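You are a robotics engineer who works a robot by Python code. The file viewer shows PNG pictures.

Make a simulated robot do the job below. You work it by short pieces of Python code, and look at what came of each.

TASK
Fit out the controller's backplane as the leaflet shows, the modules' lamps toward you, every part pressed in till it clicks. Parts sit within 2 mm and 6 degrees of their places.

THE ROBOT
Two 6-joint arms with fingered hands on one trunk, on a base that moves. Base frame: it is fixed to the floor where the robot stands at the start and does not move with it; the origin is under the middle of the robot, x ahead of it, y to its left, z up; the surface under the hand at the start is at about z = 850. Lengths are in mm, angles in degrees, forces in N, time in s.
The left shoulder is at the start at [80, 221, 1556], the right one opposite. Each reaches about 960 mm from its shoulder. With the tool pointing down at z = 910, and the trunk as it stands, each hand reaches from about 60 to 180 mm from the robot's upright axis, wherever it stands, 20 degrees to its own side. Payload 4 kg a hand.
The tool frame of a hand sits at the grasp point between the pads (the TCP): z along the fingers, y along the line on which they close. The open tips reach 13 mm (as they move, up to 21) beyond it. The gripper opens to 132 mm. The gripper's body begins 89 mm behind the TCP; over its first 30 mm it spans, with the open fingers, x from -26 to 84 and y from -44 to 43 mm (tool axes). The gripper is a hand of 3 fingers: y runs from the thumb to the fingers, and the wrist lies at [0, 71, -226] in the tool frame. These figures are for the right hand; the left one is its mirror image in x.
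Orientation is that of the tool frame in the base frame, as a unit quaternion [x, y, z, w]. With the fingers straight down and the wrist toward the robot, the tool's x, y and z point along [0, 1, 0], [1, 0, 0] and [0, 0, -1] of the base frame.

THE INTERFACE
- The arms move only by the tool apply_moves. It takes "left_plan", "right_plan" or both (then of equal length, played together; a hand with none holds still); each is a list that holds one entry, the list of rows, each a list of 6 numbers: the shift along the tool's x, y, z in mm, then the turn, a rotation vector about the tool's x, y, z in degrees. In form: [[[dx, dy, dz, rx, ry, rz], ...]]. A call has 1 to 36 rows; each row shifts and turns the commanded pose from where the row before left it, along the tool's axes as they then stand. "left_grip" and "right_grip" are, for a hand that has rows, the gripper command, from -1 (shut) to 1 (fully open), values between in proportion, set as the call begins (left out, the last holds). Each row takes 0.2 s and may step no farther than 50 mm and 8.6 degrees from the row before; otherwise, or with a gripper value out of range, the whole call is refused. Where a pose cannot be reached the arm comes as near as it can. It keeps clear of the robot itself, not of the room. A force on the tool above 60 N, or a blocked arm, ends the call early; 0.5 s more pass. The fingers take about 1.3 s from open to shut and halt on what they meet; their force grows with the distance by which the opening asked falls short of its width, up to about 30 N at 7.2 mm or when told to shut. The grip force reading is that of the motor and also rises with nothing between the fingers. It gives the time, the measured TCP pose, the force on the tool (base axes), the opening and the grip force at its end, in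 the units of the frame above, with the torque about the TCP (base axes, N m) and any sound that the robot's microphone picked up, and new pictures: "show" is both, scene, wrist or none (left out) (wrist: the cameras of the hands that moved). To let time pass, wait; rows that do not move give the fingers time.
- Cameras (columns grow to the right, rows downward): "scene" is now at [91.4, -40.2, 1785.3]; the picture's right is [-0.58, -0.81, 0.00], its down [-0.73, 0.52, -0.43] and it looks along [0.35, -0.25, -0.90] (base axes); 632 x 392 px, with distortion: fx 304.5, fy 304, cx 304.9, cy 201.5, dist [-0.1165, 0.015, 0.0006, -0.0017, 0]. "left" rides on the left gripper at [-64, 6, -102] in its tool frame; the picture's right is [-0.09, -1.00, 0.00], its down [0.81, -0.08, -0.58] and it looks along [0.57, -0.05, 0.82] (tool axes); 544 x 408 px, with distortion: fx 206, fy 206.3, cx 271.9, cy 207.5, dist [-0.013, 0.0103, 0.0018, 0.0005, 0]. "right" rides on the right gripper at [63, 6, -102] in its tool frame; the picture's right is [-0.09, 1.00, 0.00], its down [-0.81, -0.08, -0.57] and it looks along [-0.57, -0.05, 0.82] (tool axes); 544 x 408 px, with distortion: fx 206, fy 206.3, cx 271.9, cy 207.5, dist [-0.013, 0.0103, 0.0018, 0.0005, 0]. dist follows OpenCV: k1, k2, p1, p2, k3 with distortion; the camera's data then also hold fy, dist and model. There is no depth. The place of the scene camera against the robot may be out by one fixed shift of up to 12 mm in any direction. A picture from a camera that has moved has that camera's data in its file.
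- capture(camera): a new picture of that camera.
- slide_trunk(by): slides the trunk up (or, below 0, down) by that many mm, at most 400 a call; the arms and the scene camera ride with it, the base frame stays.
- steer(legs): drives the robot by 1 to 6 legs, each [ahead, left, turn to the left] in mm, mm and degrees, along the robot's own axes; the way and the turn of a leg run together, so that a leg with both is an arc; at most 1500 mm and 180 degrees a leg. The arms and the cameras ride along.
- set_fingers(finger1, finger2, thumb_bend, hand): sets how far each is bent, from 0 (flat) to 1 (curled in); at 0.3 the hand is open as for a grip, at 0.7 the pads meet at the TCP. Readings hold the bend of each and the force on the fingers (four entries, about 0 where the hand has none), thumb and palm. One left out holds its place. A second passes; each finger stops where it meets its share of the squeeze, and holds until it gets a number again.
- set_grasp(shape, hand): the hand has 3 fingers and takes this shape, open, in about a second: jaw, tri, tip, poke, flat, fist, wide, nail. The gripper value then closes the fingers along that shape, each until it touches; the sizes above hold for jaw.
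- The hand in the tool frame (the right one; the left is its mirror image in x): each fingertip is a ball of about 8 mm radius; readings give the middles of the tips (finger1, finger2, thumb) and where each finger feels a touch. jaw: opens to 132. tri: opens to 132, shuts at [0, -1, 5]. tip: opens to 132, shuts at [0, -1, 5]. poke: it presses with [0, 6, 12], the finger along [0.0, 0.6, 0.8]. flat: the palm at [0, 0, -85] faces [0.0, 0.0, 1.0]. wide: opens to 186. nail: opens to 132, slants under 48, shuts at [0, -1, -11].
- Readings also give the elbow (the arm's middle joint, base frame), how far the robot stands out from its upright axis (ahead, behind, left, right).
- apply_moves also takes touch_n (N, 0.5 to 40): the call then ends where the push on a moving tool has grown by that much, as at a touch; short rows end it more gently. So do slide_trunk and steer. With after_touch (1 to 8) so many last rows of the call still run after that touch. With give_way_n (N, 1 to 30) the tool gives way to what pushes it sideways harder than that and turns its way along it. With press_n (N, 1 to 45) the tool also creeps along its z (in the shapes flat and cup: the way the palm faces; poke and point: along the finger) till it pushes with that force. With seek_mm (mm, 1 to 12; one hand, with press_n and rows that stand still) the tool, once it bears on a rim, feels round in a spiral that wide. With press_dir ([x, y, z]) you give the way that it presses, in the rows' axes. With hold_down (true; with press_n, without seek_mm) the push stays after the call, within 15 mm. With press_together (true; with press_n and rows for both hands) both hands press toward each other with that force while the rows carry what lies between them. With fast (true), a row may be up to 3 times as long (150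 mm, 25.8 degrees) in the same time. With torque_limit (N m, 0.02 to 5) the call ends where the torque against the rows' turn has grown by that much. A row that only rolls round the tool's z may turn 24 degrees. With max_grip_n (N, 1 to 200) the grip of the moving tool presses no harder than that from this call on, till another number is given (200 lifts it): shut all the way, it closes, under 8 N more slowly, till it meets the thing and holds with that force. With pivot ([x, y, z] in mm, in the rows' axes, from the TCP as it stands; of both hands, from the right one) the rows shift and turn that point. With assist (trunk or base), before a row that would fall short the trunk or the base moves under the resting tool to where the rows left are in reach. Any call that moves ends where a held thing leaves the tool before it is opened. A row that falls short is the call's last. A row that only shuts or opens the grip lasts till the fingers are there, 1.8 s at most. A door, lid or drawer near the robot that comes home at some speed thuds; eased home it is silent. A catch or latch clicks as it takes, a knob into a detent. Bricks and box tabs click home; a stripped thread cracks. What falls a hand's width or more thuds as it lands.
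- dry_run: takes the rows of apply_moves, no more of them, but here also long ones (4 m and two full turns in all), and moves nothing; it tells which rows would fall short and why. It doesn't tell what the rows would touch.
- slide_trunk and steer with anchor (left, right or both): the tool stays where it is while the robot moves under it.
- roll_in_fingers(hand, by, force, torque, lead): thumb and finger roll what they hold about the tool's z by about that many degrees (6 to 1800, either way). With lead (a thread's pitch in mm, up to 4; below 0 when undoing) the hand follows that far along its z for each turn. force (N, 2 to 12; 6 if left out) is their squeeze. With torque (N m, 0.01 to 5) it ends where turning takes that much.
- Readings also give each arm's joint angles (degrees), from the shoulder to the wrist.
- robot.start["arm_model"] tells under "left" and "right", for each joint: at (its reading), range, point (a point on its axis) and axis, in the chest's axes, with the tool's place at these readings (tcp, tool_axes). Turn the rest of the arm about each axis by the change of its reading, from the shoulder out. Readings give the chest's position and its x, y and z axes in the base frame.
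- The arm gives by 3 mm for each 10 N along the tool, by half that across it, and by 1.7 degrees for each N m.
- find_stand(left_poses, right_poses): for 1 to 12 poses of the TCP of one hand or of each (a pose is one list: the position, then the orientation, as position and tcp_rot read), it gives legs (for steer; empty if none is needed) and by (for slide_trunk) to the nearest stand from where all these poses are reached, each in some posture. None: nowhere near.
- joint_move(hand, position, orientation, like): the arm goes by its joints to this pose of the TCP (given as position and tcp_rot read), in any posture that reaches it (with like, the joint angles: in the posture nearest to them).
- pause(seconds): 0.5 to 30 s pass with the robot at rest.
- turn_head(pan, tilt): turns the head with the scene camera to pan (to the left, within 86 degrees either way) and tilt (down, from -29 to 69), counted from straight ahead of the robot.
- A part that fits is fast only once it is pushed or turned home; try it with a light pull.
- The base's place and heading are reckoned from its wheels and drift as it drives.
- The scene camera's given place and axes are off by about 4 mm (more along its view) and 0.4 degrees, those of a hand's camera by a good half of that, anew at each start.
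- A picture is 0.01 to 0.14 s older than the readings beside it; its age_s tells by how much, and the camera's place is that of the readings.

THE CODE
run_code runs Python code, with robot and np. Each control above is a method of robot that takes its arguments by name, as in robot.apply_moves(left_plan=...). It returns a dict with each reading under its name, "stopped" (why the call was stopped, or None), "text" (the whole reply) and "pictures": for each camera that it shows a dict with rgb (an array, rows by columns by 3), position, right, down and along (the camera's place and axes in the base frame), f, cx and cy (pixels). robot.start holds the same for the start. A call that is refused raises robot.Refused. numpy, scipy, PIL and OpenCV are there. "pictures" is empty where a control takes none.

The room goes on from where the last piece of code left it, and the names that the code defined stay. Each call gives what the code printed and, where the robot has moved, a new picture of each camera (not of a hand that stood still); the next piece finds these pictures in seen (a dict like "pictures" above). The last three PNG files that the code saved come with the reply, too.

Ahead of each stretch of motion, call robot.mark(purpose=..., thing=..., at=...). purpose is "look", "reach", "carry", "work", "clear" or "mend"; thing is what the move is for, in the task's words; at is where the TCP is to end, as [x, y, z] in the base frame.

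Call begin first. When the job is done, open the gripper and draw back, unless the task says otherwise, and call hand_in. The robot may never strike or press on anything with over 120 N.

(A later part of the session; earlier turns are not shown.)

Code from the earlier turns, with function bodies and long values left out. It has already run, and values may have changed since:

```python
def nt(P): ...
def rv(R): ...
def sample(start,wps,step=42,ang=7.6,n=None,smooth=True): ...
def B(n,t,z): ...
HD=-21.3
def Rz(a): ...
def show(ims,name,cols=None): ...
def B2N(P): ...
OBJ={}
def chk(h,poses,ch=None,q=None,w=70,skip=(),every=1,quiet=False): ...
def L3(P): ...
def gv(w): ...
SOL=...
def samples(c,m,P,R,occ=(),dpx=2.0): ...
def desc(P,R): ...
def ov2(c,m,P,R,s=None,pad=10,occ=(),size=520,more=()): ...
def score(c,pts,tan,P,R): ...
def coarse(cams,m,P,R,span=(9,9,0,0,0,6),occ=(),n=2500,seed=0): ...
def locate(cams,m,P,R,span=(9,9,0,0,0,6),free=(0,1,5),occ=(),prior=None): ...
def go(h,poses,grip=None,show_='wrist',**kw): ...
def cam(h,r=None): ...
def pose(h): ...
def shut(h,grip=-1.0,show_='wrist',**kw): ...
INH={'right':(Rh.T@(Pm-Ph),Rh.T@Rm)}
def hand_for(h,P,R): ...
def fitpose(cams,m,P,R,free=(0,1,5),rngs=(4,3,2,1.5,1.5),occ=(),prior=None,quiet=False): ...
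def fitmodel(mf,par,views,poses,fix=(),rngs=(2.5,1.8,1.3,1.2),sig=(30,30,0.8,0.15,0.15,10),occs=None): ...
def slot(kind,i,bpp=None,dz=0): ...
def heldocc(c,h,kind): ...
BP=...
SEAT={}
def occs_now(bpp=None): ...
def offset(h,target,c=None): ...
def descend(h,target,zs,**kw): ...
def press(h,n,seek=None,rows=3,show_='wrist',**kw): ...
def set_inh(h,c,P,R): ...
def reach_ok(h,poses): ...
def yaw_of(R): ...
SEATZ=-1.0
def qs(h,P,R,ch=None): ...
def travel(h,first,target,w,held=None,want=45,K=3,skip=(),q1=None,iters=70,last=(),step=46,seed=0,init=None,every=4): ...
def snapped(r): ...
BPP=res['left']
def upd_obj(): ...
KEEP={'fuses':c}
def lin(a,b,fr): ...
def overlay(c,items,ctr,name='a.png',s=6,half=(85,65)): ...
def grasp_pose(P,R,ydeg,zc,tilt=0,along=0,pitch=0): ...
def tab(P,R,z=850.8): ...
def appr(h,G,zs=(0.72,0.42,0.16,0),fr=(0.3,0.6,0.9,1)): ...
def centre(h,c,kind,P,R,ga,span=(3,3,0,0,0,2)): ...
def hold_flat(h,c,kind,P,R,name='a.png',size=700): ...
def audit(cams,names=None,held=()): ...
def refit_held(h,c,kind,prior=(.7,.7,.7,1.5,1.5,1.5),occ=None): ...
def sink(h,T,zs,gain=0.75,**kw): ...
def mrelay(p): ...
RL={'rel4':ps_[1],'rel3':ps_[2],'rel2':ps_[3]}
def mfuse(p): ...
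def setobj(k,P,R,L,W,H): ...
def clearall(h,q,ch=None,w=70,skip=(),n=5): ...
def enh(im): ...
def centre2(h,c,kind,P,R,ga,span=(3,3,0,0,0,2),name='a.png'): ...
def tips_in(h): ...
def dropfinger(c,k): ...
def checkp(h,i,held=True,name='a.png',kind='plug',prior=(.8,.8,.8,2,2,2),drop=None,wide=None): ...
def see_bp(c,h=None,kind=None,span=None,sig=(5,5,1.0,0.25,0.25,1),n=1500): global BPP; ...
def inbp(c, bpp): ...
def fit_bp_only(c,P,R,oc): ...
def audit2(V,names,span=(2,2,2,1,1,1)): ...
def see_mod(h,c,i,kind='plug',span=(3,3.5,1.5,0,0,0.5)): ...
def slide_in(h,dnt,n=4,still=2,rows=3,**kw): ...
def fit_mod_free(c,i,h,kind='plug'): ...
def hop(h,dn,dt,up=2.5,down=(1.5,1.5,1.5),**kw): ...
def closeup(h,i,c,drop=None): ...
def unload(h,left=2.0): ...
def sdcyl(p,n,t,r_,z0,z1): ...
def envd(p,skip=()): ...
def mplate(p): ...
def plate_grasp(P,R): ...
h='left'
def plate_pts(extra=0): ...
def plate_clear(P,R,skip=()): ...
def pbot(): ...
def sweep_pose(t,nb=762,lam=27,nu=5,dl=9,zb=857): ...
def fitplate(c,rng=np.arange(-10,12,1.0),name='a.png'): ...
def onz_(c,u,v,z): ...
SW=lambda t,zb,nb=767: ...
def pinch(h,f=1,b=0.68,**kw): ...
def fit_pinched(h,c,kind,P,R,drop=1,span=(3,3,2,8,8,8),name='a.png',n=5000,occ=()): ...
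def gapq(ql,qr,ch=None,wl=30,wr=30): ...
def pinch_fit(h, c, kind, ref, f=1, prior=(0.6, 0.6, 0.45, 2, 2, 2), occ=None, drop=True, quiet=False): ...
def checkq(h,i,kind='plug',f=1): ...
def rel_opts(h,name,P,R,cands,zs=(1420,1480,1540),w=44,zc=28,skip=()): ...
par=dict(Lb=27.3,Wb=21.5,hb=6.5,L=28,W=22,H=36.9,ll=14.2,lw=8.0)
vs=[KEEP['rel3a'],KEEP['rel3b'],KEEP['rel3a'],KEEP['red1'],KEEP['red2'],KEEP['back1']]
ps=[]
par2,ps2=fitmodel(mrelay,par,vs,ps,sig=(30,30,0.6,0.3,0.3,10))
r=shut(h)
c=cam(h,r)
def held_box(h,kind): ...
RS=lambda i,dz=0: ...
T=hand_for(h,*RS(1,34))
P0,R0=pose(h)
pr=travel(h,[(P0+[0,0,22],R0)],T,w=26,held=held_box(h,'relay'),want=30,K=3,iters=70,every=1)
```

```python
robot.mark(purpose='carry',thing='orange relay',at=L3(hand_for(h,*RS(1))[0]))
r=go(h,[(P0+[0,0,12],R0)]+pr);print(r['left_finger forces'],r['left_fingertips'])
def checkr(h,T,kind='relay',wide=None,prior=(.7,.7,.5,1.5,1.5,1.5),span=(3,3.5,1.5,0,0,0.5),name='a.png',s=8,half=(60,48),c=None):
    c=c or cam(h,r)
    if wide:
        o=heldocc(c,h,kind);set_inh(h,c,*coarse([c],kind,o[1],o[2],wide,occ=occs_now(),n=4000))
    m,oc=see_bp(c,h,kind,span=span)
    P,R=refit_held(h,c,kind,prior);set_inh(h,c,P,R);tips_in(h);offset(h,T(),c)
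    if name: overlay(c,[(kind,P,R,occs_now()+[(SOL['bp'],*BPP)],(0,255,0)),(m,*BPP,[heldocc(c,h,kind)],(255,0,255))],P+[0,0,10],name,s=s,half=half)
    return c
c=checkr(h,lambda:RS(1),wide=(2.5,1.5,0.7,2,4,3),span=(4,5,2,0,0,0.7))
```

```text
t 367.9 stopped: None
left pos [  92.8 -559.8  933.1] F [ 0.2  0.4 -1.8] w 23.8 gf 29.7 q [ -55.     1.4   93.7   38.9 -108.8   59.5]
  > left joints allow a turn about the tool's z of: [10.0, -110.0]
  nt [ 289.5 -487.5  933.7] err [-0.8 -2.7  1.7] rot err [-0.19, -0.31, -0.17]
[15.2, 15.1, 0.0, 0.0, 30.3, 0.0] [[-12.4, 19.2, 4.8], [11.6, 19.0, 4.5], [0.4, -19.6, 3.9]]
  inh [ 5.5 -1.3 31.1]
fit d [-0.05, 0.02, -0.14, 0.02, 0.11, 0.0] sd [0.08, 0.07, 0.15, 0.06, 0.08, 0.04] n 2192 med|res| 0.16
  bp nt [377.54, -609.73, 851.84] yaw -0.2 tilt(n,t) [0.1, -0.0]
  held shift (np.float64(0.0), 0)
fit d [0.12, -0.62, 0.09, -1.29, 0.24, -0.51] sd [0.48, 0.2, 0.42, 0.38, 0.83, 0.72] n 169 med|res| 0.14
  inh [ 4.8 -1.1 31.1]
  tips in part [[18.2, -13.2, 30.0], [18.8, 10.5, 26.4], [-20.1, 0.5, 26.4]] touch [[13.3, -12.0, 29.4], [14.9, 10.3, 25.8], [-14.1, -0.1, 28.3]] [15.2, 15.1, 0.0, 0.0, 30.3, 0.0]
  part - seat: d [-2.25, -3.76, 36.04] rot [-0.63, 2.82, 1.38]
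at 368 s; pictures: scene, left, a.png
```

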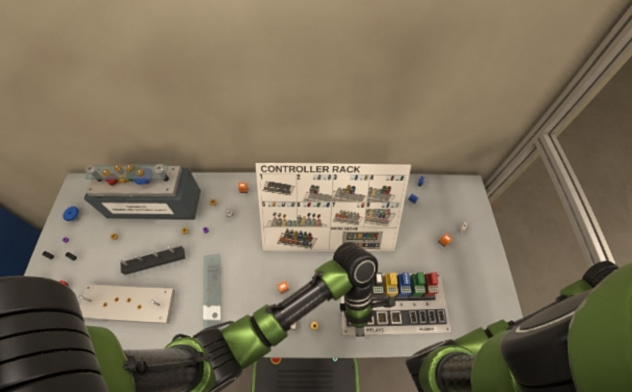

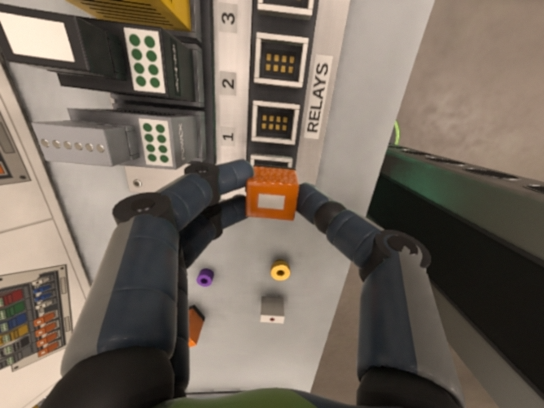

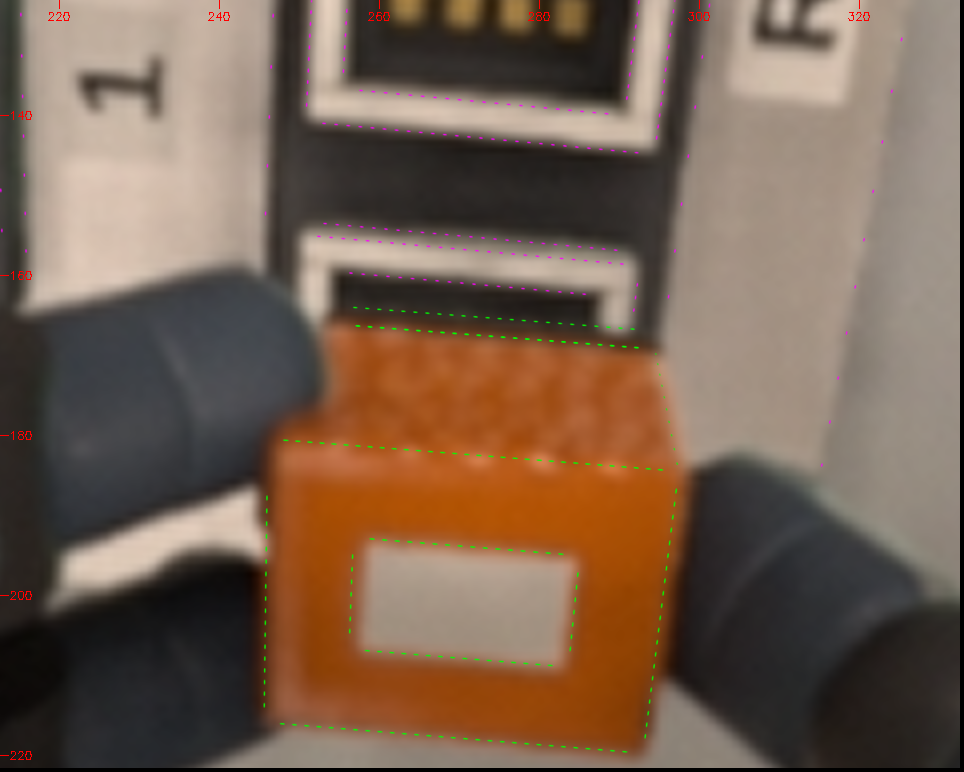

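```python
r=descend(h,RS(1),[28,19,13,11.5]);print(r['left_finger forces'],r['left_fingertips'])
c=checkr(h,lambda:RS(1),s=10,half=(45,42))
```

```text
t 369.1 stopped: None
left pos [  95.1 -555.3  908.9] F [-0.5  0.9 -0.6] w 23.8 gf 30.6 q [ -56.2    0.8   91.    35.4 -105.7   56.2]
  > left joints allow a turn about the tool's z of: [20.0, -110.0]
  nt [ 289.9 -483.3  909.2] err [-0.3  0.7  0. ] rot err [0.01, 0.12, -0.18]
[15.3, 15.1, 0.0, 0.0, 30.2, 0.0] [[-12.4, 19.2, 4.8], [11.6, 19.0, 4.5], [0.4, -19.6, 3.9]]
fit d [-0.12, -0.05, -0.24, -0.07, 0.24, -0.02] sd [0.07, 0.06, 0.14, 0.05, 0.08, 0.04] n 2217 med|res| 0.17
  bp nt [378.37, -609.69, 851.33] yaw -0.1 tilt(n,t) [0.2, 0.1]
  held shift (np.float64(-0.5), 0)
fit d [-0.09, -0.21, 0.25, -0.17, 0.13, -0.66] sd [0.49, 0.17, 0.41, 0.33, 0.82, 0.63] n 170 med|res| 0.16
  inh [ 4.6 -1.7 30.9]
  tips in part [[18.8, -12.9, 29.8], [19.2, 10.9, 26.2], [-19.6, 0.4, 26.1]] touch [[14.3, -11.5, 29.1], [15.5, 10.3, 25.5], [-13.9, -0.1, 27.5]] [15.3, 15.1, 0.0, 0.0, 30.2, 0.0]
  part - seat: d [-1.61, 0.62, 12.27] rot [-0.07, 0.12, -0.95]
at 369 s; pictures: scene, left, a.png
```

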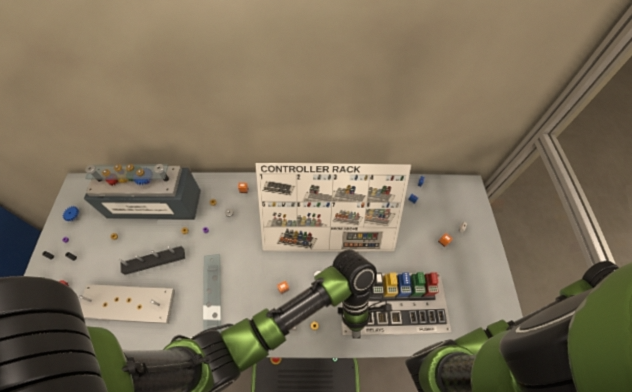

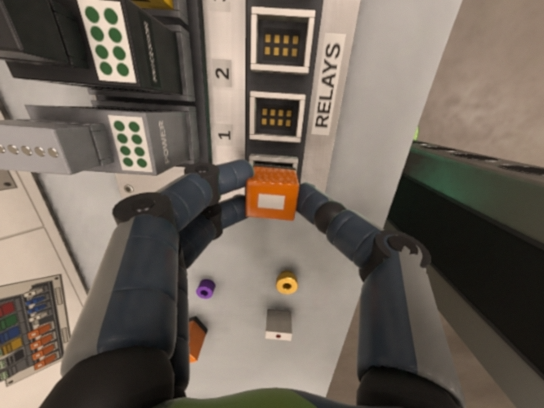

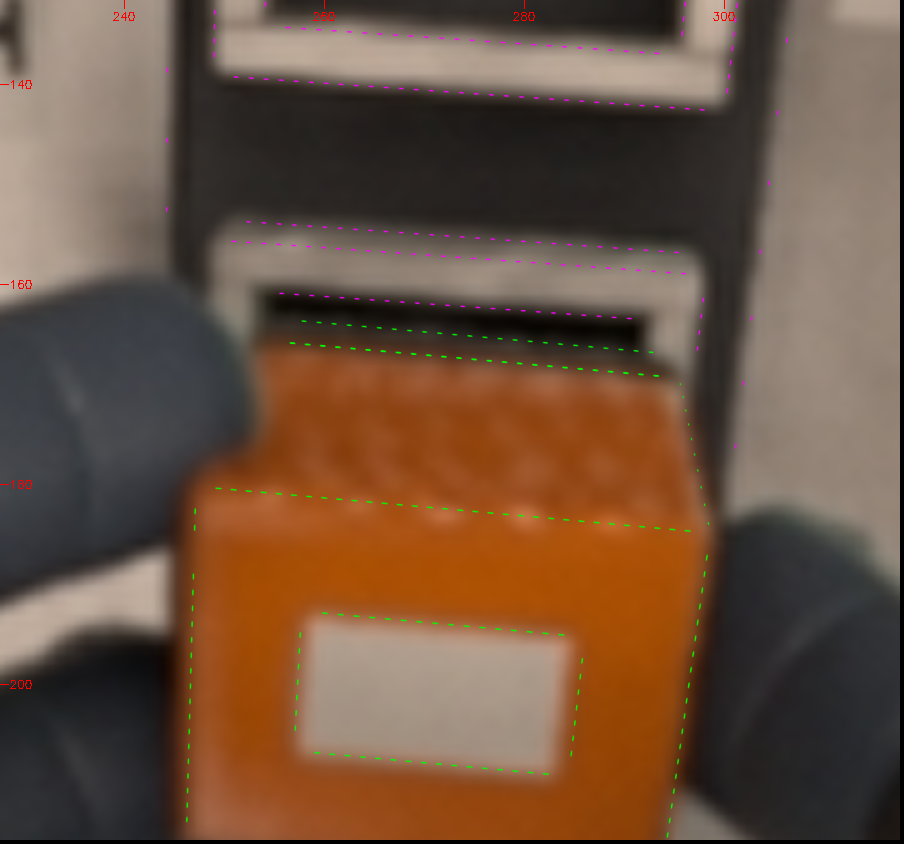

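```python
r=sink(h,RS(1),[11.5,10.6,9.2,7.7,6.2,4.7,3.2,1.6,0],gain=0.75,touch_n=5);print(B2N(np.array(r['left_force'])),r['left_wrist_torque'],r['left_fingertips'])
c=checkr(h,lambda:RS(1),s=10,half=(45,42))
```

```text
t 371.4 stopped: stopped in row 9 (left hand): the force on the tool changed by as much as was asked; the commanded pose now lies on the row's line, as far along as the tool got
left pos [  94.9 -556.4  901.9] F [ 0.6 -0.8 -1.9] w 24.4 gf 29.7 q [ -56.1    0.7   89.8   35.4 -104.2   56.2]
  > left joints allow a turn about the tool's z of: [20.0, -110.0]
  > stopped in row 9 (left hand): the force on the tool changed by as much as was asked; the commanded pose now lies on the row's line, as far along as the tool got
  nt [ 290.5 -483.6  901.6] err [-0.5  0.3  4.6] rot err [-0.07, 0.16, 0.03]
[ 0.8 -0.5 -1.9] [-0.05, 0.02, 0.03] [[-12.0, 19.0, 4.5], [11.6, 19.0, 4.5], [0.4, -19.6, 3.9]]
fit d [-0.07, -0.05, -0.04, -0.07, 0.09, -0.03] sd [0.07, 0.05, 0.13, 0.05, 0.08, 0.03] n 2129 med|res| 0.14
  bp nt [378.02, -610.06, 851.4] yaw -0.1 tilt(n,t) [0.1, 0.1]
  held shift (np.float64(-1.0), 0)
fit d [0.08, -0.56, 0.07, -1.09, 0.01, -0.07] sd [0.53, 0.17, 0.43, 0.36, 0.86, 0.68] n 170 med|res| 0.13
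  inh [ 4.  -2.6 30.9]
  tips in part [[19.6, -12.4, 29.8], [20.1, 11.0, 26.4], [-18.7, 0.5, 26.1]] touch [[14.6, -11.3, 30.6], [14.8, 10.6, 25.7], [-12.9, 1.0, 27.2]] [16.3, 14.5, 0.0, 0.1, 30.2, 0.1]
  part - seat: d [-1.48, 0.19, 4.81] rot [-1.17, 0.32, -0.04]
at 371 s; pictures: scene, left, a.png
```

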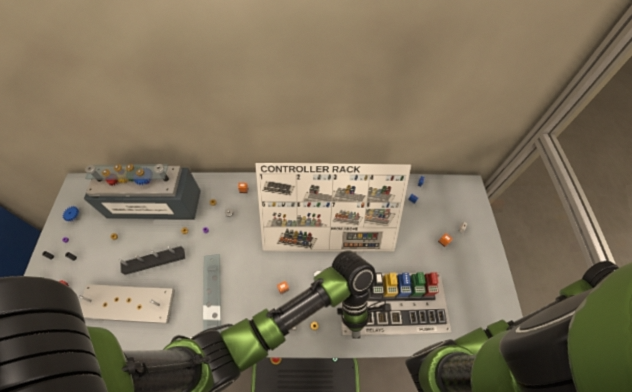

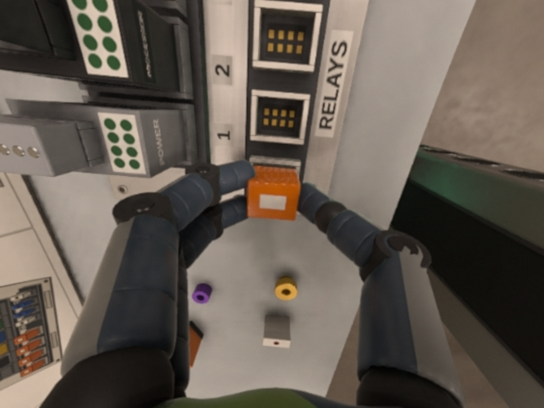

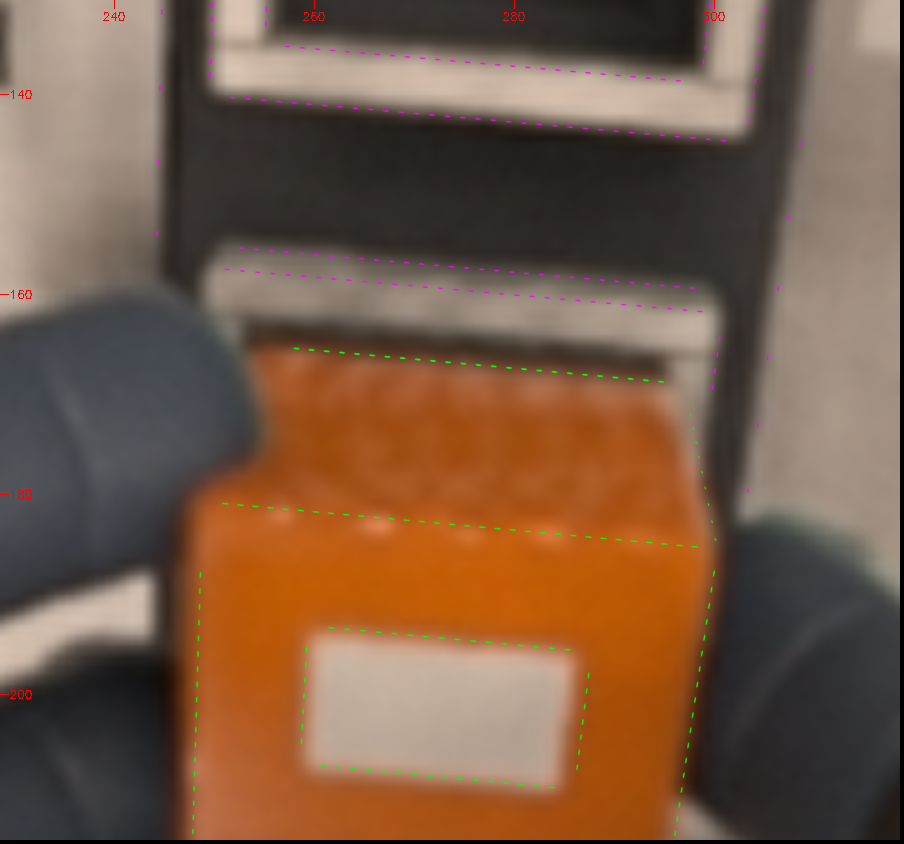

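```python
robot.mark(purpose='work',thing='orange relay',at=L3(hand_for(h,*RS(1))[0]))
r=press(h,22,rows=7);print(snapped(r),r['left_finger forces'],r['left_fingertips'])
c=checkr(h,lambda:RS(1),s=10,half=(45,42))
```

```text
t 373.1 stopped: None
left pos [  95.8 -556.   893.4] F [-0.1  2.5 19.9] w 25.3 gf 29.8 q [ -56.     1.    88.1   35.3 -103.    55.2]
  > left joints allow a turn about the tool's z of: [30.0, -110.0]
  > heard: snap
  moved [ 0.1  0.6 -7.8] T [0.04, 0.0, 0.03] [('left_mean force', [0.32, 0.11, 13.58]), ('right_mean force', [0.03, 0.09, -0.05])]
True [17.0, 17.1, 0.1, 0.1, 35.1, 0.1] [[-12.0, 19.0, 4.5], [11.6, 19.0, 4.5], [0.1, -18.8, 1.1]]
fit d [-0.0, 0.02, -0.07, 0.01, 0.04, 0.01] sd [0.07, 0.05, 0.13, 0.05, 0.09, 0.03] n 2069 med|res| 0.14
  bp nt [378.06, -608.7, 850.69] yaw -0.1 tilt(n,t) [0.0, -0.0]
  held shift (np.float64(1.0), 0.6)
fit d [0.18, -0.49, 0.23, -0.6, 0.45, 0.12] sd [0.5, 0.19, 0.43, 0.4, 0.83, 0.66] n 172 med|res| 0.12
  inh [ 4.  -1.4 30.4]
  tips in part [[18.2, -12.8, 29.2], [18.8, 10.6, 26.1], [-19.4, 0.3, 28.3]] touch [[14.2, -11.6, 29.3], [14.4, 10.4, 27.3], [-13.7, 0.4, 27.2]] [17.0, 17.1, 0.1, 0.1, 35.1, 0.1]
  part - seat: d [-0.19, -0.65, -1.78] rot [-2.09, 0.79, 0.0]
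at 373 s; pictures: scene, left, a.png
```

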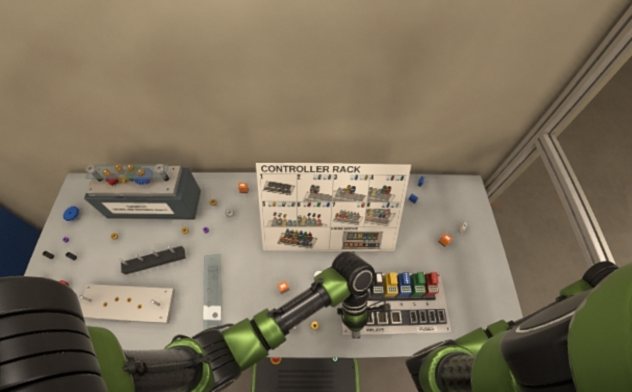

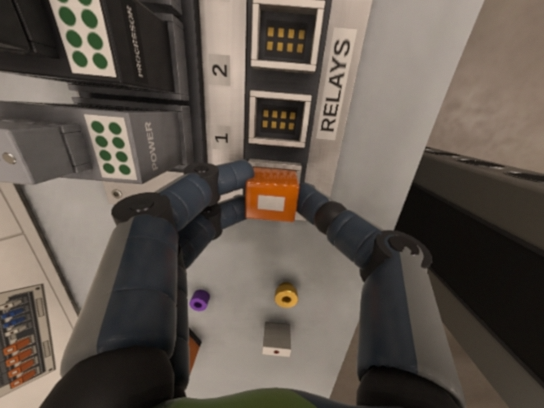

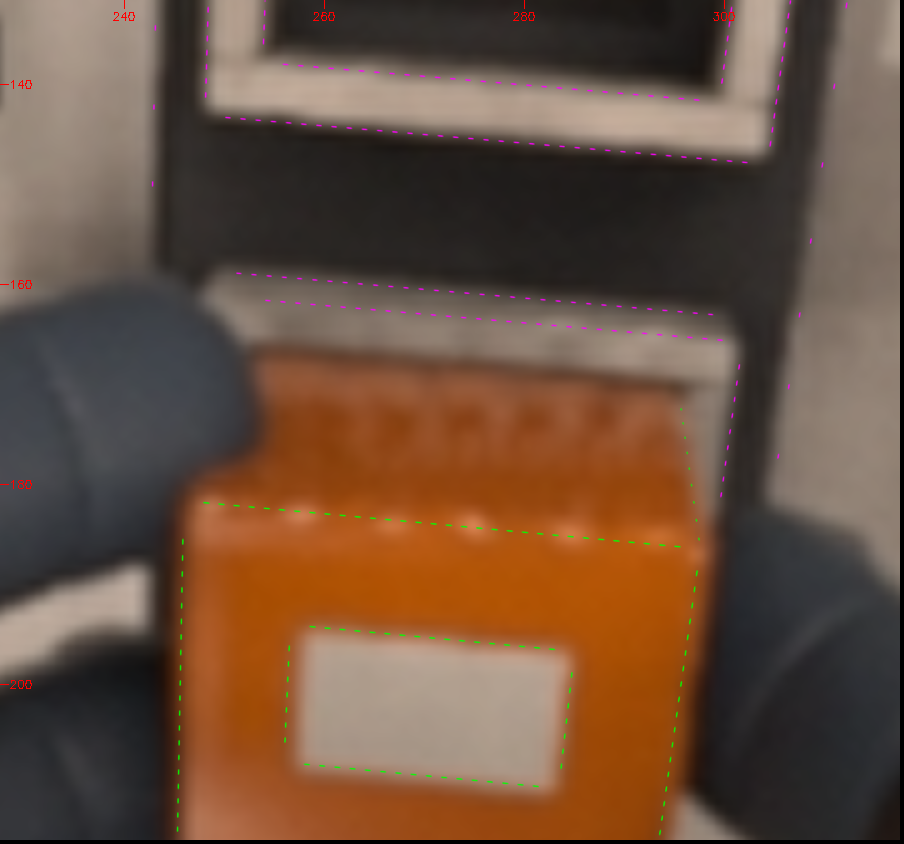

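```python
r2=unload(h)
robot.mark(purpose='clear',thing='orange relay',at=L3(pose(h)[0]+[0,0,40]))
r=shut(h,gv(39))
def verify_rf(h,kind,T,name='a.png',c=None):
    c=c or cam(h,r);m,oc=see_bp(c,span=(2.5,3,0,0,0,0.5));o=occs_now()+[(SOL['bp'],*BPP)];P0,R0=T()
    best=max(((score(c,*samples(c,SOL[kind],P0+R0@[0,0,z],R0,o,2.5),P0+R0@[0,0,z],R0),z) for z in np.arange(-4,6,0.5)))
    P,R=fitpose([c],kind,P0+R0@[0,0,best[1]],R0,range(6),(2,1.5,1.2),o,prior=(.3,.3,3,.6,.6,.6));print('  against seat',(R0.T@(P-P0)).round(2),np.degrees(rv(R0.T@R)).round(1))
    overlay(c,[(kind,P,R,o,(0,255,0)),(m,*BPP,[(SOL[kind],P,R)],(255,0,255))],P+[0,0,14],name,s=9,half=(50,45));return c,P,R
def seat_rf(name,kind,code,i,dz):
    x,y={'r':(BP['r_x'],BP['r_y']-40*(i-1)),'f':(BP['r_x'],BP['f_y']-28*(i-1))}[code];SEAT[name]=(kind,np.array([x,y,BP['ms_h']+dz]));upd_obj()
c,P,R=verify_rf(h,'relay',lambda:RS(1));KEEP['r1seat']=(c,BPP)
```

```text
t 373.8 stopped: None
left pos [  95.3 -555.4  894.9] F [ 0.6 -4.   1.8] w 25.1 gf 30.3 q [ -56.1    0.7   88.8   35.2 -103.2   55.6]
  > left joints allow a turn about the tool's z of: [30.0, -110.0]
  nt [ 290.5 -482.8  894.9] err [ 0.1 -0.3 -7. ] rot err [0.17, 0.01, 0.01]
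  F nt [ 2.  -3.5  1.8]
t 375.9 stopped: None
left pos [  95.1 -555.3  895.1] F [-0.2 -0.3 -0.3] w 38.1 gf 0.0 q [ -56.2    0.8   88.6   35.2 -103.2   55.6]
  > left joints allow a turn about the tool's z of: [30.0, -110.0]
  tips [[-12.3, 27.9, 6.6], [11.6, 27.9, 5.0], [-0.5, -28.1, 4.2]] ff [0.1, 0.0, 0.1, 0.1, 0.1, 0.0] T [0.0, 0.05, -0.02] nt [ 289.6 -483.4  895.7]
fit d [-0.07, -0.03, -0.07, -0.06, 0.13, -0.01] sd [0.07, 0.05, 0.13, 0.05, 0.09, 0.03] n 2203 med|res| 0.13
  bp nt [377.39, -609.57, 851.64] yaw -0.1 tilt(n,t) [0.1, 0.1]
fit d [-0.05, -0.05, 1.12, 0.12, -0.23, 0.16] sd [0.23, 0.26, 0.66, 0.44, 0.39, 0.53] n 128 med|res| 0.29
  against seat [-0.1 -0.1  0.1] [ 0.1 -0.2  0.2]
at 376 s; pictures: scene, left, a.png
```

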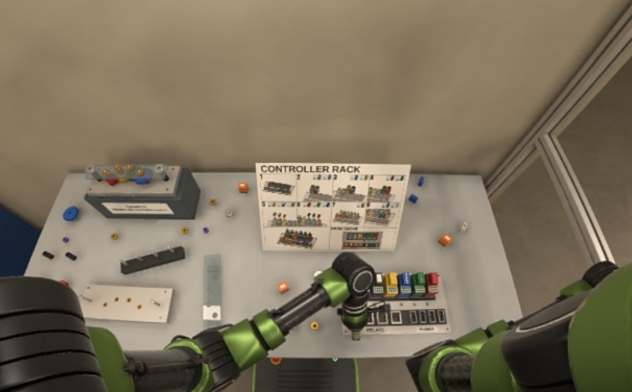

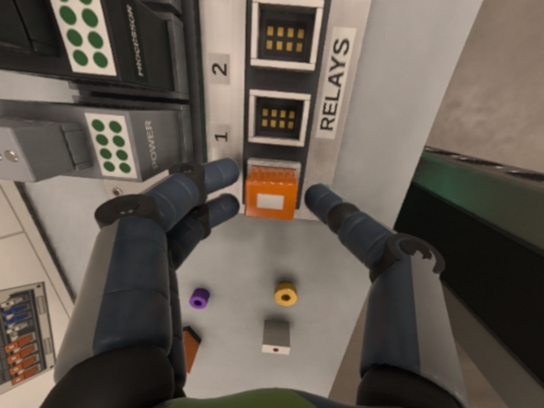

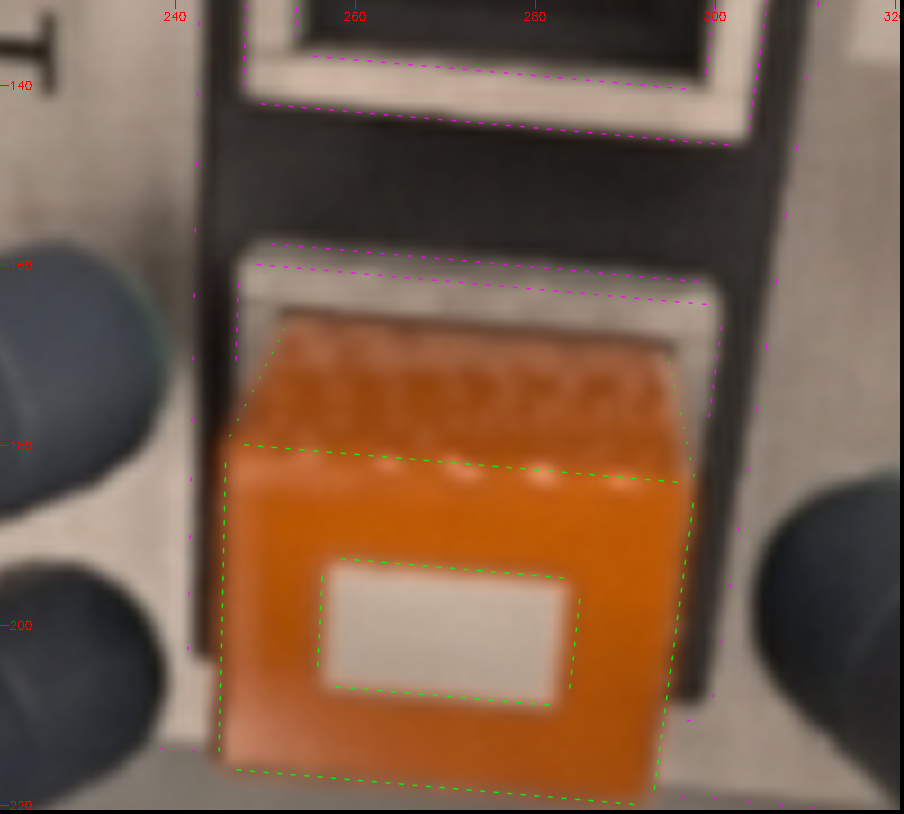

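```python
seat_rf('r1','relay','r',1,SEATZ);setobj('rel2',*RL['rel2'],28,22,38);setobj('rel1',*RL['rel1'],28,22,38)
GA=(0,30.5,10,0,0)
G=grasp_pose(*RL['rel2'],*GA);Gp=(G[0]+[0,0,42],G[1]);P0,R0=pose(h)
s0=(P0+[0,0,22],R0)
pr=travel(h,[s0,(P0+[0,0,40],R0)],Gp,w=42,want=32,K=3,iters=70,every=2)
if reach_ok(h,pr):
    robot.mark(purpose='reach',thing='orange relay',at=L3(G[0]))
    r=go(h,[s0]+pr,grip=42)
    c=cam(h,r);P,R=locate([c],'relay',*RL['rel2'],span=(5,5,0,0,0,6))
    show([ov2(c,'relay',P,R,pad=30,size=700)],'a.png')
```

```text
path cost 58 clear [22, 28, 35, 43, 44, 41, 38, 37, 37, 38, 39, 41, 42, 42, 42, 41, 39, 37, 36, 35, 34, 34, 34, 34, 35, 36, 32, 27]
0 [ 289.5 -482.6  937.7] [ -55.5    0.3   96.1   36.8 -108.8   60.1] e0.0 24 finger-r1
2 [ 283.1 -448.5  962.1] [ -52.3   -6.3  106.8   40.6 -105.4   74.4] e0.0 52 finger-r1
4 [ 294.3 -420.3  970.8] [ -48.3   -9.7  111.6   40.7 -101.3   86.2] e0.0 65 finger-r1
6 [ 321.8 -394.2  963. ] [-43.5 -10.7 111.8  37.7 -96.4  95.5] e0.0 71 finger-r1
8 [ 346.5 -365.5  955.9] [-38.3 -12.3 112.3  34.7 -90.6 103.9] e0.0 70 finger-rel2
10 [ 358.  -337.5  957.8] [-33.4 -16.  115.6  32.8 -83.6 112.5] e0.0 60 finger-rel2
12 [ 363.4 -313.5  957.6] [-30.1 -20.5 118.7  29.6 -74.3 121.7] e0.0 58 finger-rel2
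14 [ 372.2 -291.2  940.2] [-29.8 -24.4 118.1  22.  -60.8 132.7] e0.0 40 finger-rel2
15 [ 378.2 -279.7  927.2] [-30.6 -26.3 116.6  16.5 -52.2 139.3] e0.0 27 finger-rel2
worst (24.2, 'finger-r1', 0) max e 0.0 min margin 1
rows 16
t 380.0 stopped: None
left pos [ 252.1 -395.9  928.2] F [-1.1 -0.6 -0.2] w 41.3 gf 0.0 q [-31.3 -26.6 117.   15.4 -52.  140.4]
  > left joints allow a turn about the tool's z of: [90.0, -10.0]
  nt [ 378.5 -278.1  928.1] err [0.3 1.6 0.8] rot err [0.32, -0.11, 0.21]
fit d [-0.11, -0.27, 0.3] sd [0.2, 0.15, 1.13] n 122 med|res| 0.31
   nt [378.27, -279.52, 850.8] yaw 117.8 tilt(n,t) [0.0, 0.0]
at 380 s; pictures: scene, left, a.png
```

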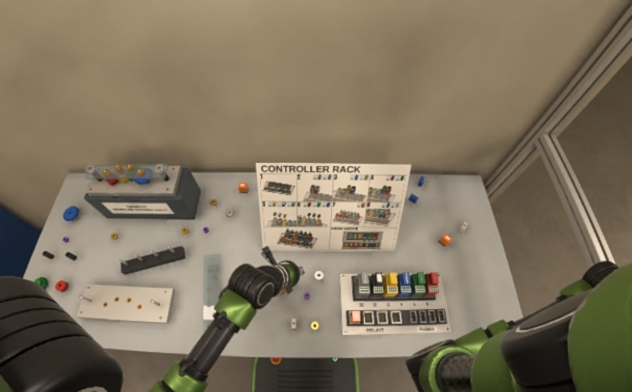

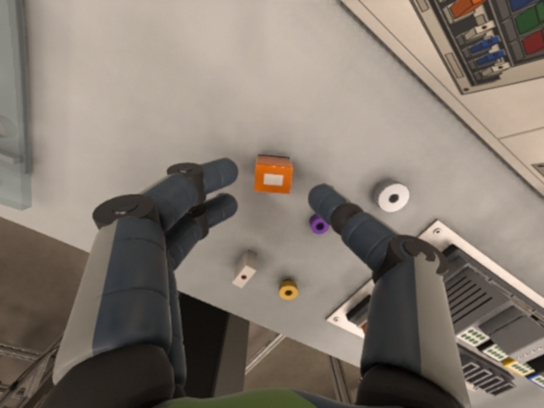

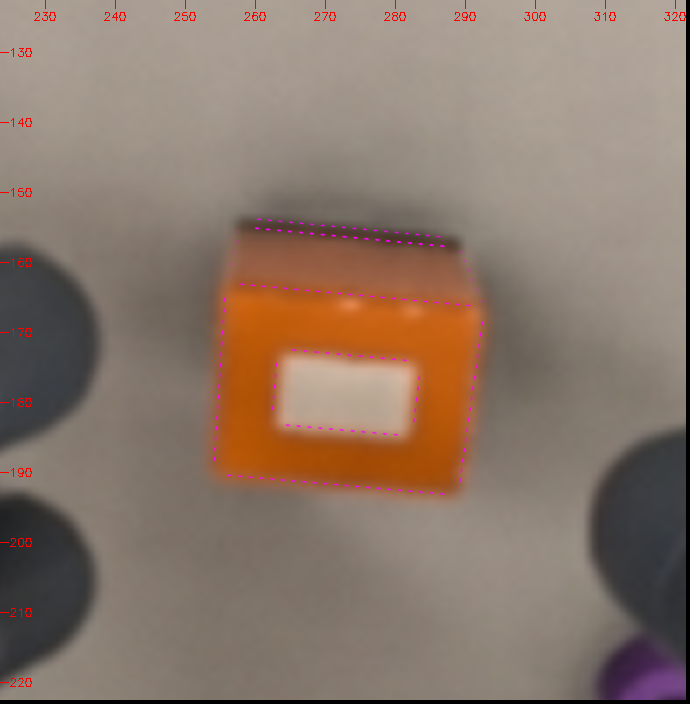

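```python
def pick_relay(h,P,R,GA,name,w=42,bias=0.4):
    sg=1 if h=='left' else -1
    G=grasp_pose(P,R,*GA);G=(G[0]+G[1][:,0]*bias*sg,G[1]);pr=appr(h,G);chk(h,pr,w=w,skip=(name,),quiet=True)
    r=go(h,pr);c=cam(h,r);P,R,e=centre(h,c,'relay',P,R,GA)
    if abs(e[0]+bias*sg)<0.8 and abs(e[1])<2.5 and abs(e[2])<2.6:
        r=shut(h);print(r[h+'_touch']);c=cam(h,r);P,R=hold_flat(h,c,'relay',P,R);tips_in(h);return r,c,P,R,True
    show([ov2(c,'relay',P,R,pad=30,size=700)],'a.png');return r,c,P,R,False
r,c,P,R,got=pick_relay(h,P,R,GA,'rel2');print(got)
```

```text
worst (41.0, 'finger-purple2', 3) max e 0.0 min margin 25
t 381.3 stopped: None
left pos [ 249.5 -396.5  886. ] F [-0.8  0.6  0.2] w 41.3 gf 0.1 q [-31.3 -25.9 109.4  17.9 -45.5 137. ]
  > left joints allow a turn about the tool's z of: [110.0, -10.0]
  nt [ 376.2 -278.7  886. ] err [-0.6  0.4  0.8] rot err [-0.1, -0.05, -0.15]
fit d [0.11, 0.23, -0.72, -0.14] sd [0.12, 0.21, 0.56, 0.69] n 171 med|res| 0.25
   nt [377.68, -279.69, 850.08] yaw 117.8 tilt(n,t) [0.0, 0.0]
   left e [ 0.1 -0.5  1.5] rot [-0.1  0.  -0.1]
t 382.8 stopped: None
left pos [ 249.5 -396.4  885.8] F [0.4 0.4 0. ] w 24.6 gf 29.9 q [-31.3 -25.9 109.4  18.  -45.4 137. ]
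  > left joints allow a turn about the tool's z of: [110.0, -10.0]
  tips [[-12.2, 18.9, 5.0], [12.3, 18.8, 5.3], [0.4, -19.0, 2.2]] ff [15.0, 14.7, 0.0, 0.0, 29.7, 0.0] T [-0.01, -0.02, -0.02] nt [ 376.2 -278.7  885.8]
[[-12.0, 13.9, 4.8], [10.0, 13.3, 5.1], [-0.4, -14.2, 3.3]]
fit d [0.28, 0.13, -0.09, 0.32, 0.04, -0.48] sd [0.51, 0.23, 0.74, 0.34, 0.77, 0.73] n 165 med|res| 0.29
   nt [377.01, -278.41, 852.14] yaw 115.0 tilt(n,t) [0.3, 0.2]
  inh [ 5.  -0.  33.3]
  tips in part [[19.5, -10.9, 30.9], [18.3, 13.1, 26.2], [-19.0, 0.2, 31.4]] touch [[14.5, -10.9, 31.1], [12.9, 10.6, 26.8], [-14.1, -0.6, 30.5]] [15.0, 14.7, 0.0, 0.0, 29.7, 0.0]
True
at 383 s; pictures: scene, left, a.png
```

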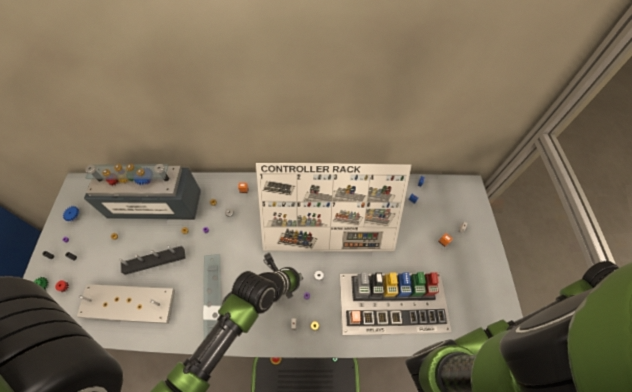

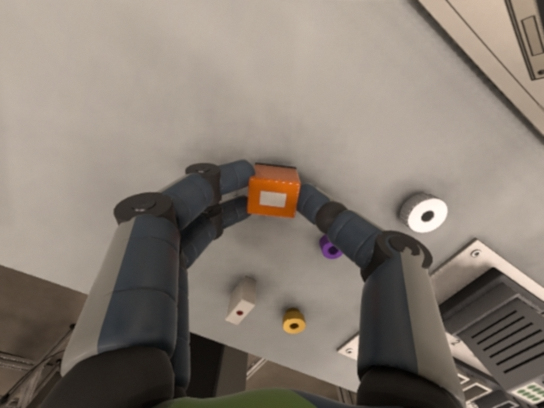

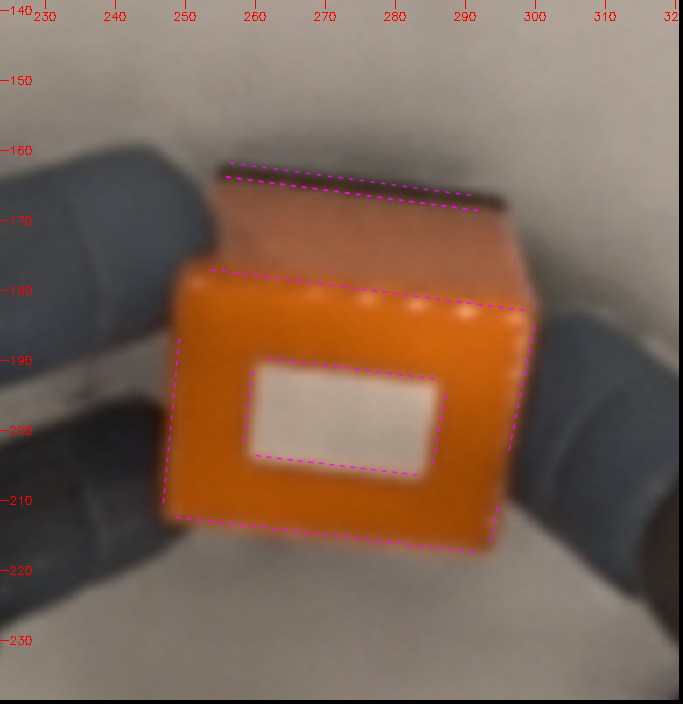

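```python
def hold_flat2(h,c,kind,P,R,z=850.8):
    R=Rz(np.degrees(np.arctan2(R[1,0],R[0,0])));P=np.array([P[0],P[1],z])
    P,R=coarse([c],kind,P,R,(2.5,2.5,0,1.5,2.5,4),n=1500)
    P,R=fitpose([c],kind,P,R,free=range(6),rngs=(2,1.5,1.2,1.2),prior=(3,3,0.3,1.2,2,3));print('  ',desc(P,R));set_inh(h,c,P,R);tips_in(h);return P,R
P,R=hold_flat2(h,c,'relay',P,R)
del OBJ['rel2']
T=hand_for(h,*RS(2,44));P0,R0=pose(h);print(nt(T[0]),qs(h,*T))
s0=(P0+[0,0,14],R0)
pr=travel(h,[s0,(P0+[0,0,30],R0)],T,w=26,held=held_box(h,'relay'),want=28,K=3,iters=70,every=1);print(reach_ok(h,pr))
```

```text
fit d [0.54, -0.01, 0.01, -0.2, -0.04, 0.1] sd [1.0, 0.16, 0.28, 0.35, 1.61, 0.81] n 159 med|res| 0.13
   nt [377.05, -279.41, 850.79] yaw 116.3 tilt(n,t) [-0.6, 1.9]
  inh [ 5.6 -0.9 34.5]
  tips in part [[19.1, -11.8, 32.9], [18.5, 12.3, 28.2], [-19.1, 0.1, 32.2]] touch [[14.1, -11.7, 32.9], [13.1, 9.9, 28.6], [-14.3, -0.7, 31.4]] [15.0, 14.7, 0.0, 0.0, 29.7, 0.0]
[ 290.5 -523.6  944.9] [array([ -57.9,    5.7,   90.6,   39.1, -106.6,   63.3])]
path cost 63 clear [27, 32, 32, 30, 30, 30, 31, 33, 35, 36, 38, 41, 43, 45, 48, 50, 50, 44, 42, 42, 43, 43, 41, 37, 34, 34, 26, 21]
0 [ 377.6 -286.1  919.7] [-31.5 -25.2 114.9  17.9 -53.  137.4] e0.0 59 finger-purple2
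1 [ 380.1 -309.2  931.5] [-33.1 -21.3 114.8  20.8 -60.8 133.5] e0.0 59 finger-purple2
2 [ 378.7 -328.7  940.9] [-34.8 -18.2 114.4  23.5 -67.4 129.5] e0.0 62 finger-knob2
3 [ 374.  -345.1  945.8] [-36.6 -15.7 113.5  25.9 -72.7 125.3] e0.0 66 finger-knob2
4 [ 366.8 -359.8  947.2] [-38.5 -13.8 112.3  28.  -76.9 120.9] e0.0 71 finger-purple2
5 [ 358.8 -374.1  947.9] [-40.5 -12.2 111.   30.  -80.5 116.3] e0.0 72 finger-purple2
6 [ 351.3 -389.1  950.2] [-42.6 -10.6 110.   31.7 -83.8 111.8] e0.0 70 finger-bpl
7 [ 345.1 -405.7  956.1] [-44.8  -9.1 109.5  33.2 -86.9 107.3] e0.0 65 finger-grey
8 [ 340.5 -424.   966.5] [-47.   -7.3 109.4  34.3 -90.  102.9] e0.0 59 finger-grey
9 [ 336.5 -443.3  979.3] [-49.1  -5.6 109.7  35.3 -93.1  98.6] e0.0 57 finger-grey
10 [ 332.3 -462.5  991.8] [-51.2  -3.7 109.7  36.  -96.   94.1] e0.0 57 finger-pgrey
11 [ 327.2 -480.9 1000.6] [-53.   -1.7 109.   36.7 -98.8  89.3] e0.0 56 finger-pgrey
12 [ 320.8 -497.1 1000.7] [ -54.7    0.2  106.8   37.4 -101.3   83.8] e0.0 55 finger-pgrey
13 [ 312.9 -509.9  989.2] [ -56.     2.1  102.7   38.  -103.3   77.4] e0.0 50 finger-pgrey
14 [ 303.  -518.7  969. ] [ -57.     3.9   97.1   38.6 -105.    70.5] e0.0 38 finger-grey
15 [ 290.5 -523.6  944.9] [ -57.9    5.7   90.6   39.1 -106.6   63.3] e0.0 30 finger-grey
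worst (30.0, 'finger-grey', 15) max e 0.0 min margin 3
rows 16
True
at 383 s; pictures: scene
```

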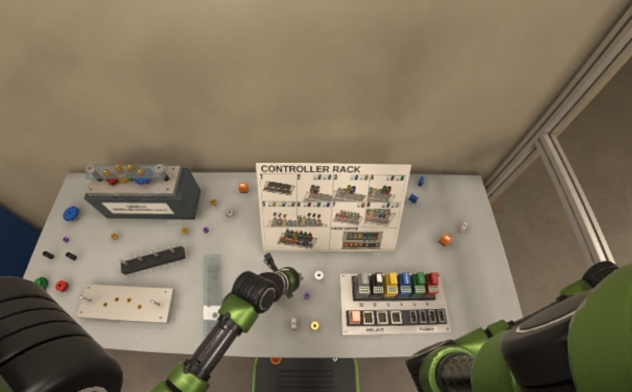

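```python
def via(h,pts,T,fr):
    L=lin(pose(h),T,fr);return [(B(*p),l[1]) for p,l in zip(pts,L)]+[T]
def heldclr(h,pr,held,skip=()):
    o=[]
    for P,R in pr:
        D=envd(B2N(held[:,:3]@R.T+P),skip);k=min(D,key=lambda k:(D[k]-held[:,3]).min());o.append('%s %.0f'%(k,(D[k]-held[:,3]).min()))
    print(o)
pr=[s0]+sample(s0,via(h,[(374,-290,925),(345,-365,950),(303,-462,964)],T,(0.08,0.42,0.82)),step=44,ang=8.2)
chk(h,pr,w=26,quiet=True);heldclr(h,pr,held_box(h,'relay'))
if reach_ok(h,pr):
    robot.mark(purpose='carry',thing='orange relay',at=L3(hand_for(h,*RS(2))[0]))
    r=go(h,pr);print(r['left_finger forces'],r['left_fingertips'])
    c=checkr(h,lambda:RS(2),wide=(2,1.2,0.3,1.5,3,3),span=(4,5,2,0,0,0.7),prior=(.7,.7,.3,1.5,1.5,1.5))
```

```text
worst (30.0, 'finger-grey', 15) max e 0.0 min margin 3
['table 11', 'table 34', 'table 43', 'purple2 42', 'purple2 41', 'purple2 43', 'purple2 46', 'purple2 51', 'purple2 60', 'bpl 56', 'r1 48', 'r1 35', 'r1 26', 'r1 20', 'r1 13', 'r1 21']
t 386.6 stopped: None
left pos [  80.3 -596.   946.1] F [-0.1 -0.2 -0.5] w 24.4 gf 29.8 q [ -58.2    5.6   91.    38.9 -106.6   63.7]
  > left joints allow a turn about the tool's z of: [10.0, -100.0]
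  nt [ 291.5 -526.3  946.1] err [ 1.  -2.7  1.2] rot err [0.17, 0.01, -0.06]
[14.3, 14.6, 0.0, 0.0, 28.9, 0.1] [[-12.2, 18.9, 5.0], [12.3, 18.8, 5.3], [0.4, -19.0, 2.2]]
  inh [ 5.1 -2.5 34.4]
fit d [0.06, 0.16, -0.02, 0.17, -0.08, 0.06] sd [0.07, 0.07, 0.14, 0.07, 0.09, 0.05] n 2321 med|res| 0.18
  bp nt [378.42, -610.9, 852.01] yaw -0.1 tilt(n,t) [-0.1, -0.2]
  held shift (np.float64(0.0), 0)
fit d [0.27, -0.11, 0.04, -0.17, -0.32, 0.56] sd [0.48, 0.15, 0.29, 0.34, 0.82, 0.67] n 160 med|res| 0.18
  inh [ 5.  -2.2 34.4]
  tips in part [[19.3, -11.6, 33.1], [18.8, 12.5, 28.8], [-18.9, 0.2, 31.4]] touch [[14.1, -10.3, 32.6], [14.4, 9.8, 29.5], [-14.2, 0.0, 30.4]] [14.3, 14.6, 0.0, 0.0, 28.9, 0.1]
  part - seat: d [-1.05, -1.66, 45.01] rot [-0.99, 2.06, -0.24]
at 387 s; pictures: scene, left, a.png
```

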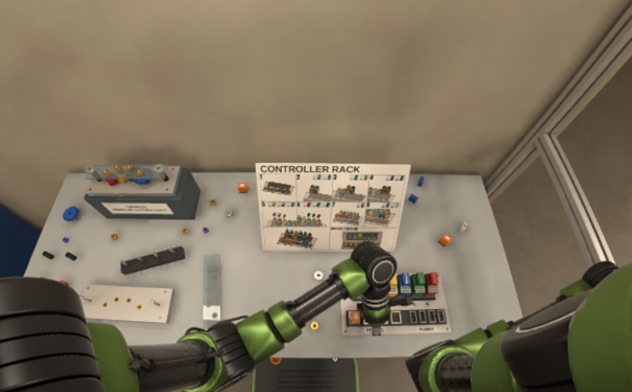

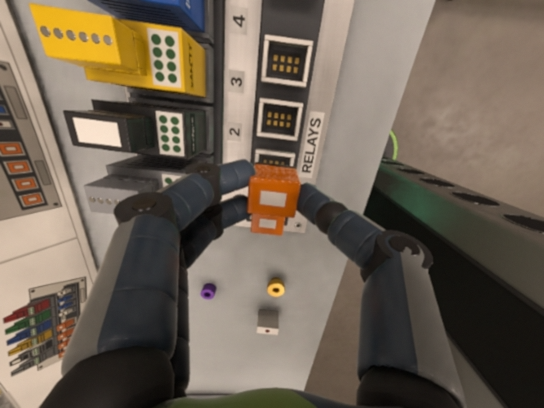

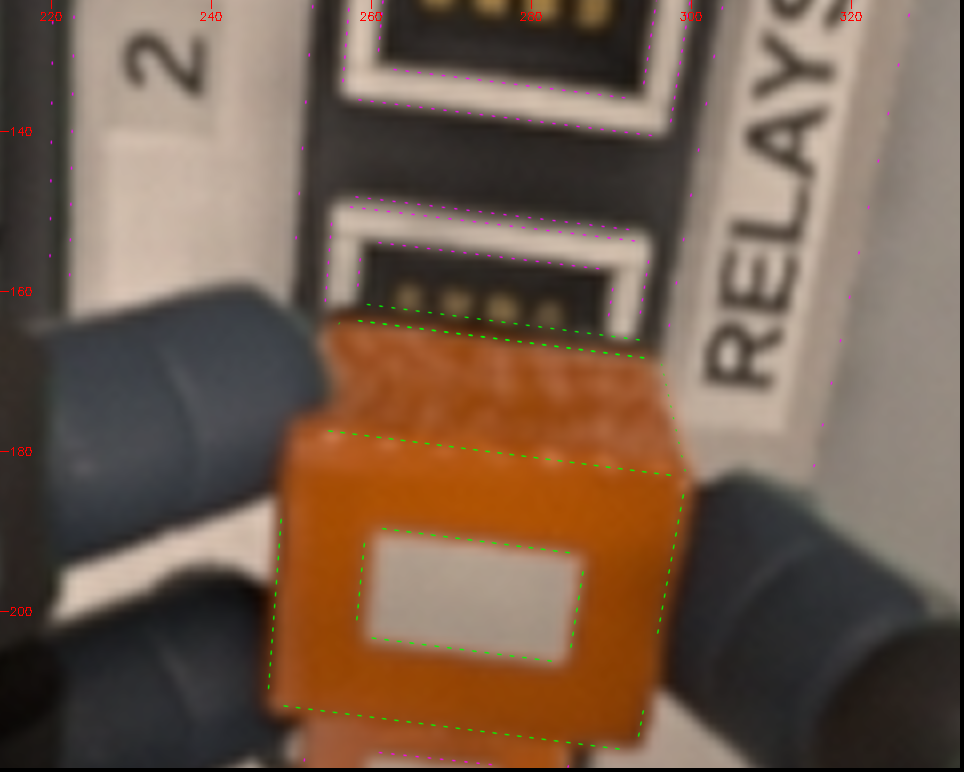

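```python
r=descend(h,RS(2),[33,21,13,11]);print(r['left_finger forces'],r['left_fingertips'])
c=checkr(h,lambda:RS(2),s=10,half=(45,42),prior=(.7,.7,.3,1.5,1.5,1.5))
```

```text
t 387.9 stopped: None
left pos [  80.3 -594.2  909. ] F [-0.3 -0.2 -0.5] w 24.4 gf 30.6 q [ -59.3    5.3   85.9   36.1 -101.1   61. ]
  > left joints allow a turn about the tool's z of: [30.0, -100.0]
  nt [ 290.1 -523.8  909.3] err [-1.2  1.4 -2.8] rot err [-0.3, 0.06, 0.03]
[14.2, 14.7, 0.0, 0.0, 28.9, 0.0] [[-12.2, 18.9, 5.0], [12.3, 18.8, 5.3], [0.4, -19.0, 2.2]]
fit d [0.05, 0.14, -0.03, 0.17, -0.06, 0.06] sd [0.05, 0.06, 0.09, 0.06, 0.07, 0.03] n 2583 med|res| 0.19
  bp nt [377.51, -609.75, 850.64] yaw -0.1 tilt(n,t) [-0.1, -0.2]
  held shift (np.float64(0.5), 0.6)
fit d [0.07, -0.95, 0.03, -1.19, -0.71, 0.03] sd [0.47, 0.19, 0.28, 0.4, 0.79, 0.73] n 165 med|res| 0.10
  inh [ 4.5 -1.7 34.2]
  tips in part [[19.3, -11.9, 32.3], [18.7, 12.3, 28.6], [-19.0, -0.0, 31.3]] touch [[14.1, -10.4, 32.4], [14.1, 10.7, 29.1], [-13.5, 0.1, 30.8]] [14.2, 14.7, 0.0, 0.0, 28.9, 0.0]
  part - seat: d [0.2, -0.3, 9.82] rot [-1.49, -0.68, 0.03]
at 388 s; pictures: scene, left, a.png
```

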